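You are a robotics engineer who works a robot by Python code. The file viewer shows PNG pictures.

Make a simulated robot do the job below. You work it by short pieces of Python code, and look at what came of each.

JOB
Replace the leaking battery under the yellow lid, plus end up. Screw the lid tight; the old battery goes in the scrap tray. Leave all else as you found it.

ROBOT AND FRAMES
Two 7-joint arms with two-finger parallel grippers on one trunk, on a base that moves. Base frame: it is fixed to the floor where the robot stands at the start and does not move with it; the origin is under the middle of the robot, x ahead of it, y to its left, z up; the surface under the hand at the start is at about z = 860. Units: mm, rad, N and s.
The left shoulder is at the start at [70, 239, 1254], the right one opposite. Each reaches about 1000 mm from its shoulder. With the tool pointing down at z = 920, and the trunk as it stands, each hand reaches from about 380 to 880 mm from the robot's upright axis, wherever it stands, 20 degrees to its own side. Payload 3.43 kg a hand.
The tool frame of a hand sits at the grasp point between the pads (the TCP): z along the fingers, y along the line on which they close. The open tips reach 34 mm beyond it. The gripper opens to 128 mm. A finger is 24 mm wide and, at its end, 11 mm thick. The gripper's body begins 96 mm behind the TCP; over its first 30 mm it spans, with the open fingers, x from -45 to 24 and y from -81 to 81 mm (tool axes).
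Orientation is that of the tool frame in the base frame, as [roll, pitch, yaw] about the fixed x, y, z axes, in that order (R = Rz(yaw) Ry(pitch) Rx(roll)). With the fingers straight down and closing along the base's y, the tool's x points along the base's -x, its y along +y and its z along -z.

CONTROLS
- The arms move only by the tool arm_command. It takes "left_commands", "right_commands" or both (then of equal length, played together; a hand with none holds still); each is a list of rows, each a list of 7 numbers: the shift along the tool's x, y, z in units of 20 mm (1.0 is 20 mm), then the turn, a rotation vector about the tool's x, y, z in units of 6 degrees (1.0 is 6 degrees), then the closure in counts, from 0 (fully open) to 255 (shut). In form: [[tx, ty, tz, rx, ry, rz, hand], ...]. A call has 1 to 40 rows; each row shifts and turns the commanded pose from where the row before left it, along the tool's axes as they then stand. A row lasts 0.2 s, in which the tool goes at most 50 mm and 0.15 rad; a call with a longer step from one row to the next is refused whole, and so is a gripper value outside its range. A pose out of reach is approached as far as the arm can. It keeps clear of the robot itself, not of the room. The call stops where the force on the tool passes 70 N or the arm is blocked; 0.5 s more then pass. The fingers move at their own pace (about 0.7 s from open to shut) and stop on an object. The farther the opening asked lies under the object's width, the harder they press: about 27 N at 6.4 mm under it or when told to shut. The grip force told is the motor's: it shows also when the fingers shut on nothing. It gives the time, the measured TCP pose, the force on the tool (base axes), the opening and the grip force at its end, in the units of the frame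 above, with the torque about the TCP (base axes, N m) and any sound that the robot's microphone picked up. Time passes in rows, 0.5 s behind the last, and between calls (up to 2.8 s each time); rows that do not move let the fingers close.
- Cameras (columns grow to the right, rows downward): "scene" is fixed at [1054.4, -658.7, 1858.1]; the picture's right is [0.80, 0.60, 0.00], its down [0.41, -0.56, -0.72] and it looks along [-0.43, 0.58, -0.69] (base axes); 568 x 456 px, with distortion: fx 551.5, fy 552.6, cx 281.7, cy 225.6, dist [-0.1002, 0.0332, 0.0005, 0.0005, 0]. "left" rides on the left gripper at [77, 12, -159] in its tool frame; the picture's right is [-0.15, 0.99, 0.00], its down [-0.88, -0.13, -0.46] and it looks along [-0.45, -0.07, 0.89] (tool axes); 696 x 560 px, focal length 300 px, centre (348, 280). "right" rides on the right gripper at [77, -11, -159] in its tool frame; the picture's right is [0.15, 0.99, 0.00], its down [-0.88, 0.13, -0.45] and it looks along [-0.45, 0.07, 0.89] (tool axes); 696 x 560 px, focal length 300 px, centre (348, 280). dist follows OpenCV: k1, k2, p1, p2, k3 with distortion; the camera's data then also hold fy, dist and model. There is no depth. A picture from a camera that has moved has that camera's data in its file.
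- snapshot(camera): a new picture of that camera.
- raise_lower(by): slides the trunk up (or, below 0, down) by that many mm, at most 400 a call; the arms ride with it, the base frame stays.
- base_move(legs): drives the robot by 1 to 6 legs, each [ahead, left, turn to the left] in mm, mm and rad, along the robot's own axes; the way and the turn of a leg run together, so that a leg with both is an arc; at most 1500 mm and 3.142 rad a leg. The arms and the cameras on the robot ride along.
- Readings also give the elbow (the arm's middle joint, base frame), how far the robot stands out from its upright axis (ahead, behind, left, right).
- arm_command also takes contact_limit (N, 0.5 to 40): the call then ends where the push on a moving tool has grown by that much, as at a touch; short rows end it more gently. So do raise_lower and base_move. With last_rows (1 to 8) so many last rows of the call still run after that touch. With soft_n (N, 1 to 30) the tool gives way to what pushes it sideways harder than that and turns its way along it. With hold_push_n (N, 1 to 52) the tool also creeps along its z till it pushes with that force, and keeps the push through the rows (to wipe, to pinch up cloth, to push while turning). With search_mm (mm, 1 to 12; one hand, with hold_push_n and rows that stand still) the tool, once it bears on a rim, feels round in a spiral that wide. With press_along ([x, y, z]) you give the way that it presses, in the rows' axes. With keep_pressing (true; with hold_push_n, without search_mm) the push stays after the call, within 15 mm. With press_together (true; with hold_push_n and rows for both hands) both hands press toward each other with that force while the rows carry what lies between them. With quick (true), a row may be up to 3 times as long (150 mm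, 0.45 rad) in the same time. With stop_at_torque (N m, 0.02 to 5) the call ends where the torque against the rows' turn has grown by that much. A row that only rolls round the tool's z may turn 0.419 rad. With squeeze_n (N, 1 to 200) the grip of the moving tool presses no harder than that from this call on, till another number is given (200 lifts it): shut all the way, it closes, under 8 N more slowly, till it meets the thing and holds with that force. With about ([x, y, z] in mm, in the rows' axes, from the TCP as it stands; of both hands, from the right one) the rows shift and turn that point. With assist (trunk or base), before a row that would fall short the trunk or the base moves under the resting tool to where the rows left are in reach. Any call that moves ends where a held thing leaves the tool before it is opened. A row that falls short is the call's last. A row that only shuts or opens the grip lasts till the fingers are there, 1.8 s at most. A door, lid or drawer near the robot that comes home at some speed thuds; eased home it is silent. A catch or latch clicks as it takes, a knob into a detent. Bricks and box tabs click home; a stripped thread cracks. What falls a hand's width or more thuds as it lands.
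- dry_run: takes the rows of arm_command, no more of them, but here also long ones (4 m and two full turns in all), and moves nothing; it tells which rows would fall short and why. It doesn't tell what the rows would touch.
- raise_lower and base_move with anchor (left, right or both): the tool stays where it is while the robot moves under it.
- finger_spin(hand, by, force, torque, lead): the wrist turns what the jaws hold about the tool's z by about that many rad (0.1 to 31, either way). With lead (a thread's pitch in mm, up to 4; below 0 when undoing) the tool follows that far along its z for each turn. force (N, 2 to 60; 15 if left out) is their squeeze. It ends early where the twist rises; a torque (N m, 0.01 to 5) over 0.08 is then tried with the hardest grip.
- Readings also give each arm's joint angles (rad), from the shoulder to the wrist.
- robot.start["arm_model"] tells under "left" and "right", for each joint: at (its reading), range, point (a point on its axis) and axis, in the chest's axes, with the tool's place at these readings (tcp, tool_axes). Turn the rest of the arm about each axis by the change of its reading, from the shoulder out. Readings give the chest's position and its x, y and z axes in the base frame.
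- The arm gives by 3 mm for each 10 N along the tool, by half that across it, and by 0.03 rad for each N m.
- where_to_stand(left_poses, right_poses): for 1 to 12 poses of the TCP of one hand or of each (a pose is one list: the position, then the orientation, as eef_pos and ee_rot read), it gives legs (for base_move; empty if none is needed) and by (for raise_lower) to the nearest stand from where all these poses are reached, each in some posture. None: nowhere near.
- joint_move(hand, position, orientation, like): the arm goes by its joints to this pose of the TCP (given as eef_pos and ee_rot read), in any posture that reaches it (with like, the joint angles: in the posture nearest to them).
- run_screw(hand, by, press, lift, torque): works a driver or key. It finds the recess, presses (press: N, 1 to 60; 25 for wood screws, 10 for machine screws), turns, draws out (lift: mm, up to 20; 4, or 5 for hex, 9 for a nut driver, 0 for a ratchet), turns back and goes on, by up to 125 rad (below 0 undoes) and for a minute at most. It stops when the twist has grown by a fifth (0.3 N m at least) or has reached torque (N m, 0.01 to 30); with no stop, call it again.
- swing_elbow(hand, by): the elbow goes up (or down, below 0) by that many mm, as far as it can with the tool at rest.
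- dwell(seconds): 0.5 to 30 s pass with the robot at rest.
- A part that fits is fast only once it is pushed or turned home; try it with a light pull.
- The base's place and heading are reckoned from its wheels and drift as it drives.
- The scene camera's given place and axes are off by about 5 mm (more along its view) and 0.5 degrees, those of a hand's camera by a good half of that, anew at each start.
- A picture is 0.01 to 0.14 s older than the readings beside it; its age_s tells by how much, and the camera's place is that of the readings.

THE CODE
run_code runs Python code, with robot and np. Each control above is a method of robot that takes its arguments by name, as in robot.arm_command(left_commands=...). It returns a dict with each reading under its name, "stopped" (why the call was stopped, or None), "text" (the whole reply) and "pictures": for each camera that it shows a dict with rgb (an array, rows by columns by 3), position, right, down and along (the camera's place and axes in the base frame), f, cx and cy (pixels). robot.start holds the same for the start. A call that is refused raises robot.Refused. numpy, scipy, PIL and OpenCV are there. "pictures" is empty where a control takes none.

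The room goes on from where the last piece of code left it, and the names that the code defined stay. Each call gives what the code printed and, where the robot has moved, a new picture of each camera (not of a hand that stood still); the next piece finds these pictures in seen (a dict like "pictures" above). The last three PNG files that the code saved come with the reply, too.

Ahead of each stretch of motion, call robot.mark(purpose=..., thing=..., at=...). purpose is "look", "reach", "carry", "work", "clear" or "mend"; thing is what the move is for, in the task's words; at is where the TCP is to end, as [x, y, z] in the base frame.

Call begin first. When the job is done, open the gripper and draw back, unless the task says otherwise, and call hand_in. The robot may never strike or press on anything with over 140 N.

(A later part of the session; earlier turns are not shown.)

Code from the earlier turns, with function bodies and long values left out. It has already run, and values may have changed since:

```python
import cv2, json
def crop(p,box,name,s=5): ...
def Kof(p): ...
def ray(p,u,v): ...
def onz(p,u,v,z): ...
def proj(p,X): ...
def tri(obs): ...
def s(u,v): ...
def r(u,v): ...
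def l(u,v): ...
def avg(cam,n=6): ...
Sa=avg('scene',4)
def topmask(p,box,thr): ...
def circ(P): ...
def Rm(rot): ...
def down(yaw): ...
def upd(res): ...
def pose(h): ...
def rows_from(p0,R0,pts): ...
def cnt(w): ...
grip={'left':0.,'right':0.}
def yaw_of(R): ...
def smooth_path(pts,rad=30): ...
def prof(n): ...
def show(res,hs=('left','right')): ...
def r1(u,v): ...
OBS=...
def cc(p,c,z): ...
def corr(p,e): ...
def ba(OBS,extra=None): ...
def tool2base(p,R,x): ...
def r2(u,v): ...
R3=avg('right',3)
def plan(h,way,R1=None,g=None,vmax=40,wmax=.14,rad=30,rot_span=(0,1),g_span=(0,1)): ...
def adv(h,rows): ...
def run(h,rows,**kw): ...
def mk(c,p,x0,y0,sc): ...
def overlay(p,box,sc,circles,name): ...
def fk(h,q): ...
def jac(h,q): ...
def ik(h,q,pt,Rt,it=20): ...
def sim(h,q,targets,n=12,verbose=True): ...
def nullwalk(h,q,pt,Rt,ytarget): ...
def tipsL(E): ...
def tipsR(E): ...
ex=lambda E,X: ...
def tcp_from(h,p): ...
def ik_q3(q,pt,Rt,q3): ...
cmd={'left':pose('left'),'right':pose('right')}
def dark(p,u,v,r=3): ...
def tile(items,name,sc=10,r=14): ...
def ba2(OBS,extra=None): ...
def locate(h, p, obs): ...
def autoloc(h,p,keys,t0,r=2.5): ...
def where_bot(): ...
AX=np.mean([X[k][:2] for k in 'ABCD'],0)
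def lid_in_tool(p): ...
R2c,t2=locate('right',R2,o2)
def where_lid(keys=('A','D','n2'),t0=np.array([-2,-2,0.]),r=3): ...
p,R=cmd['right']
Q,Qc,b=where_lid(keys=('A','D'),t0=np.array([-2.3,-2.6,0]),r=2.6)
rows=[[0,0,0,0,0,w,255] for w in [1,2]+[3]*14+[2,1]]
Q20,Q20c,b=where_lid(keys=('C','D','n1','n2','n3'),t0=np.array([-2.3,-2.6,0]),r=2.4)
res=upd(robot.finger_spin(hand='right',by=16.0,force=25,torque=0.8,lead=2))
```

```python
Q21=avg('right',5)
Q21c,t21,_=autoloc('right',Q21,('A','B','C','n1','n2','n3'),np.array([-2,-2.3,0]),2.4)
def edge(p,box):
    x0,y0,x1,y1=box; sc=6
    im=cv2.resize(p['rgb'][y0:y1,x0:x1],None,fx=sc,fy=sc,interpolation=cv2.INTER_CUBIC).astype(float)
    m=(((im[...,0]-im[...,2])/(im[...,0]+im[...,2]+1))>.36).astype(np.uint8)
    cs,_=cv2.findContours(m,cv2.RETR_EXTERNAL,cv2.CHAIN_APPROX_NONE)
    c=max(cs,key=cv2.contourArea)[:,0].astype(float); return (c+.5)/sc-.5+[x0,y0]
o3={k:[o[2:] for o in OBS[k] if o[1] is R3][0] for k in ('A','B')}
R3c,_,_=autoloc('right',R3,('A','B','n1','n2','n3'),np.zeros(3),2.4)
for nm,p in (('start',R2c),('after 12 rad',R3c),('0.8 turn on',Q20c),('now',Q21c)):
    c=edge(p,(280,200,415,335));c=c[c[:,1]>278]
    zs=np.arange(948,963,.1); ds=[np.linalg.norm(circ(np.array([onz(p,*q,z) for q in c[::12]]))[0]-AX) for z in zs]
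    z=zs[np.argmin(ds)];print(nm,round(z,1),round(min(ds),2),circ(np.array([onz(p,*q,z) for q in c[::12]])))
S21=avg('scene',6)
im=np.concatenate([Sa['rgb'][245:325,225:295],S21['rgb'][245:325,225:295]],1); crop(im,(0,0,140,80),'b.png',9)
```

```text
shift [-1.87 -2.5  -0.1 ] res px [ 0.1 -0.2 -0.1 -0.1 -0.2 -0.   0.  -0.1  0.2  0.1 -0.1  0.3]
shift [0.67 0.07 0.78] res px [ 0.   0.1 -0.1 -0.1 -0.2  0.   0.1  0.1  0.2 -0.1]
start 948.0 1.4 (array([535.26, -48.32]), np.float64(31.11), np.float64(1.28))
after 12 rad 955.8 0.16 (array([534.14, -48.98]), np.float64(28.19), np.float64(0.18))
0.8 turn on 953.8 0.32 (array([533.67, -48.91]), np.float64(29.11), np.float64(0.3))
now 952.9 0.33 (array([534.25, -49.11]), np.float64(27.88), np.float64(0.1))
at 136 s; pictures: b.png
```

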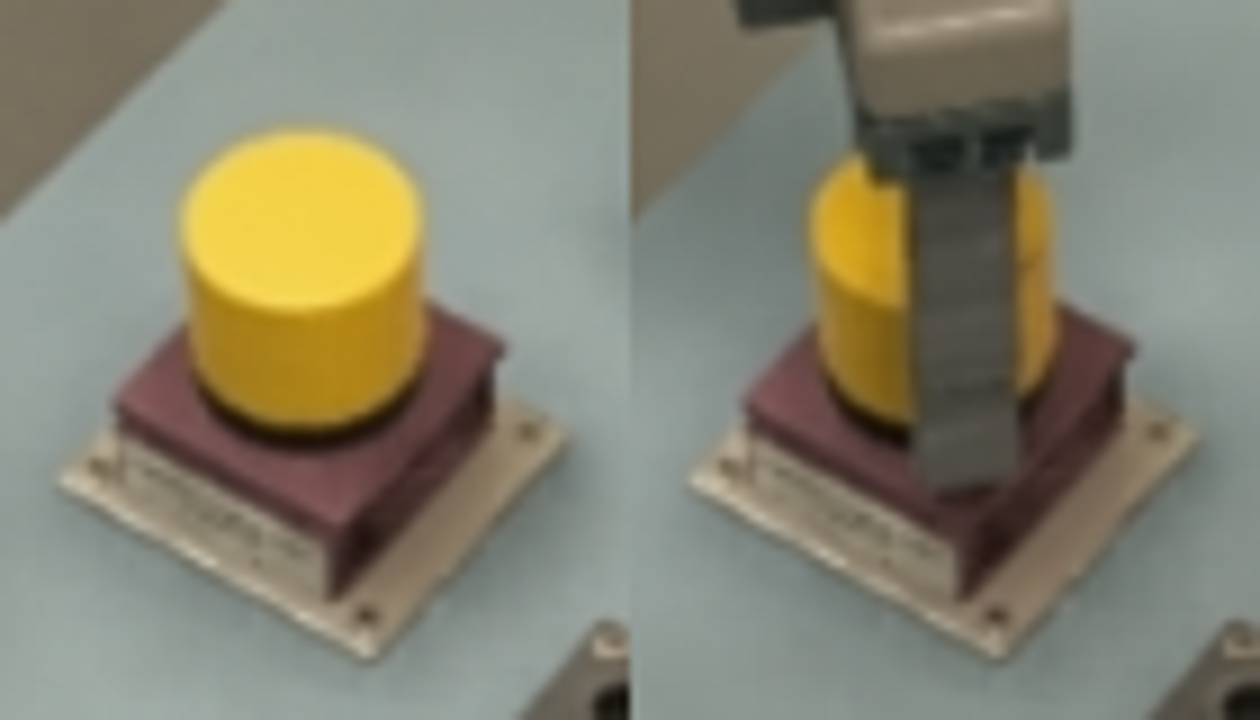

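```python
from scipy.ndimage import map_coordinates
def far_edge_z(p,r0=27.6):
    img=p['rgb'].astype(float); ch=img[...,2]   # blue: low on the lid, high on the table
    d=AX-p['position'][:2]; a0=np.arctan2(d[1],d[0]); out=[]
    for a in a0+np.radians(np.arange(-35,36,5)):
        zs=np.arange(943,968,.1); P=np.c_[np.full(len(zs),AX[0]+r0*np.cos(a)),np.full(len(zs),AX[1]+r0*np.sin(a)),zs]
        uv=proj(p,P); v=map_coordinates(ch,[uv[:,1],uv[:,0]],order=3)
        g=np.gradient(v); i=g.argmax(); w=np.clip(g-g.max()*.3,0,None); out.append((w*zs).sum()/w.sum())
    return round(np.mean(out),2),round(np.std(out),2)
for nm,p in (('start',R2c),('after 12 rad',R3c),('set on',Qc),('0.8 turn on',Q20c),('now',Q21c)): print(nm,far_edge_z(p))
```

```text
start (np.float64(953.45), np.float64(0.17))
after 12 rad (np.float64(956.76), np.float64(0.14))
set on (np.float64(957.7), np.float64(0.89))
0.8 turn on (np.float64(956.78), np.float64(0.09))
now (np.float64(953.59), np.float64(0.12))
at 136 s; pictures: none, as the robot has not moved
```

```python
cmd['right']=pose('right'); grip['right']=cnt(72)
p,R=cmd['right']
robot.mark(purpose='clear',thing='yellow lid',at=[505,-190,1080])
res=run('right',plan('right',[[p[0]-1,p[1],1025],[505,-190,1080]],R,0,vmax=36,rad=25,g_span=(0,.3)))
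S22=avg('scene',6); L22=avg('left',3)
im=np.concatenate([Sa['rgb'][230:456,215:568],S22['rgb'][230:456,215:568]],0); crop(im,(0,0,353,452),'a.png',3)
im=np.concatenate([Sa['rgb'][245:325,225:295],S22['rgb'][245:325,225:295]],1); crop(im,(0,0,140,80),'b.png',9)
```

```text
t 139.0 stopped: None
right eef_pos=[503.8, -191.1, 1079.2] ee_rot=[-3.14, 0.008, 0.847] wrist_force=[-0.4, -0.4, -0.1] ft_torque=[-0.03, 0.01, -0.01] gripper_width=125.9 grip_force=0.1 joint angles=[1.632, 0.433, -1.494, 1.3, -1.546, 1.688, 0.024] elbow=[256.7, -427.1, 1277.6]
  | right joints allow a turn about the tool's z of: [2.967, -2.967]
  cmd [ 505. -190. 1080.]
at 139 s; pictures: scene, right, a.png, b.png
```

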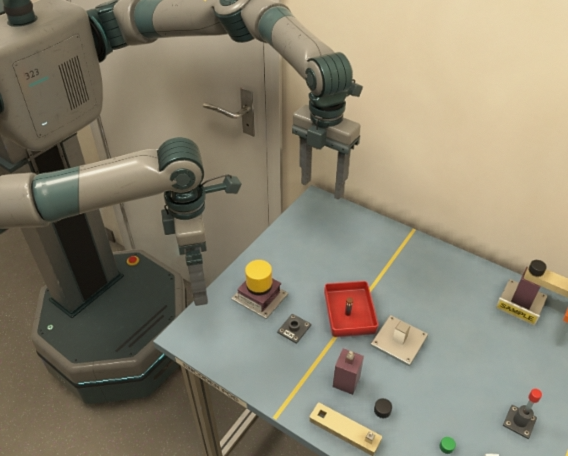

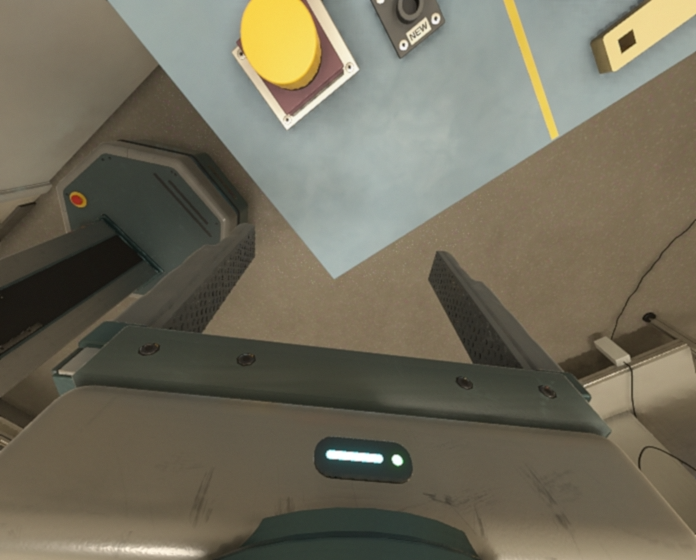

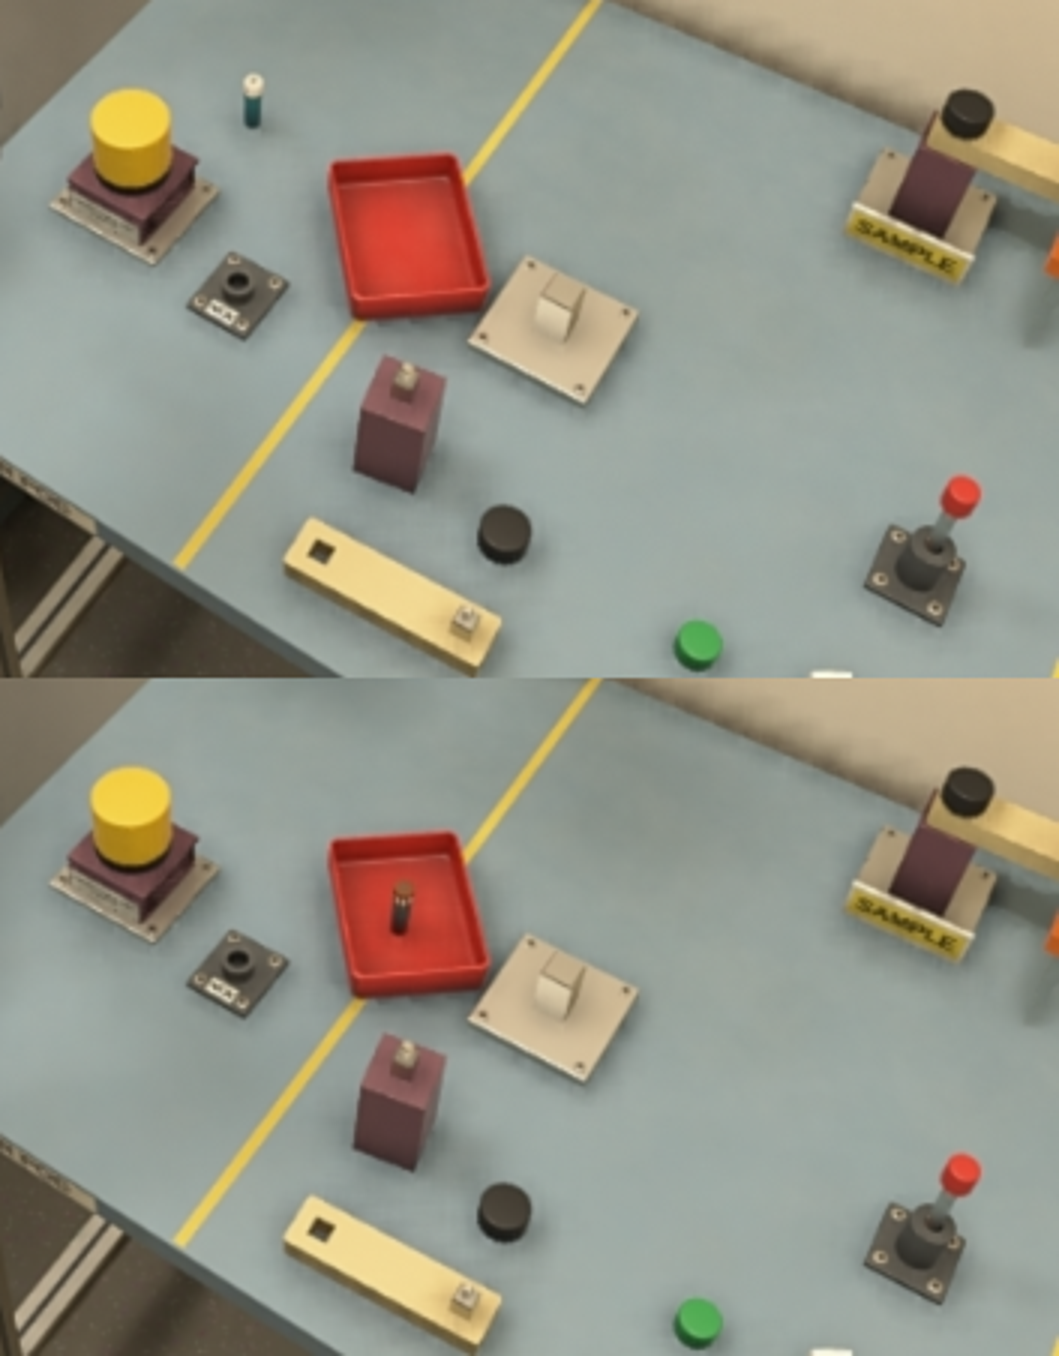

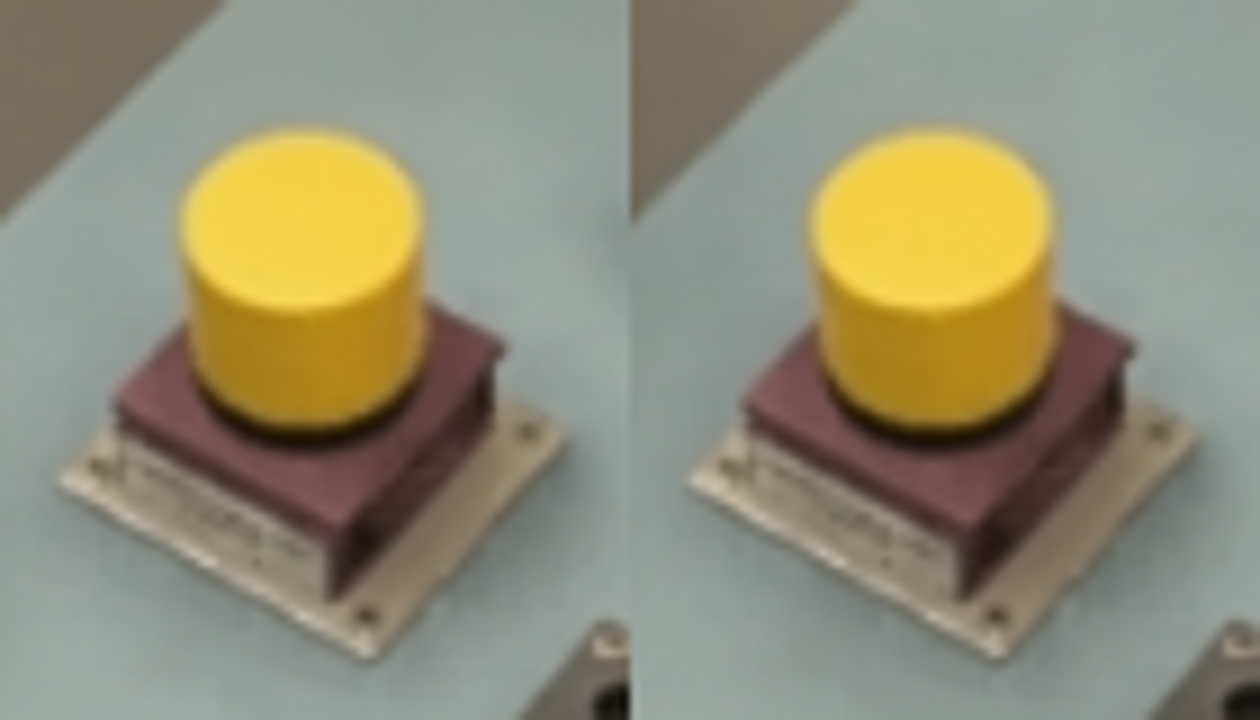

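Request:
hand_in()

```text
Handed in.
```

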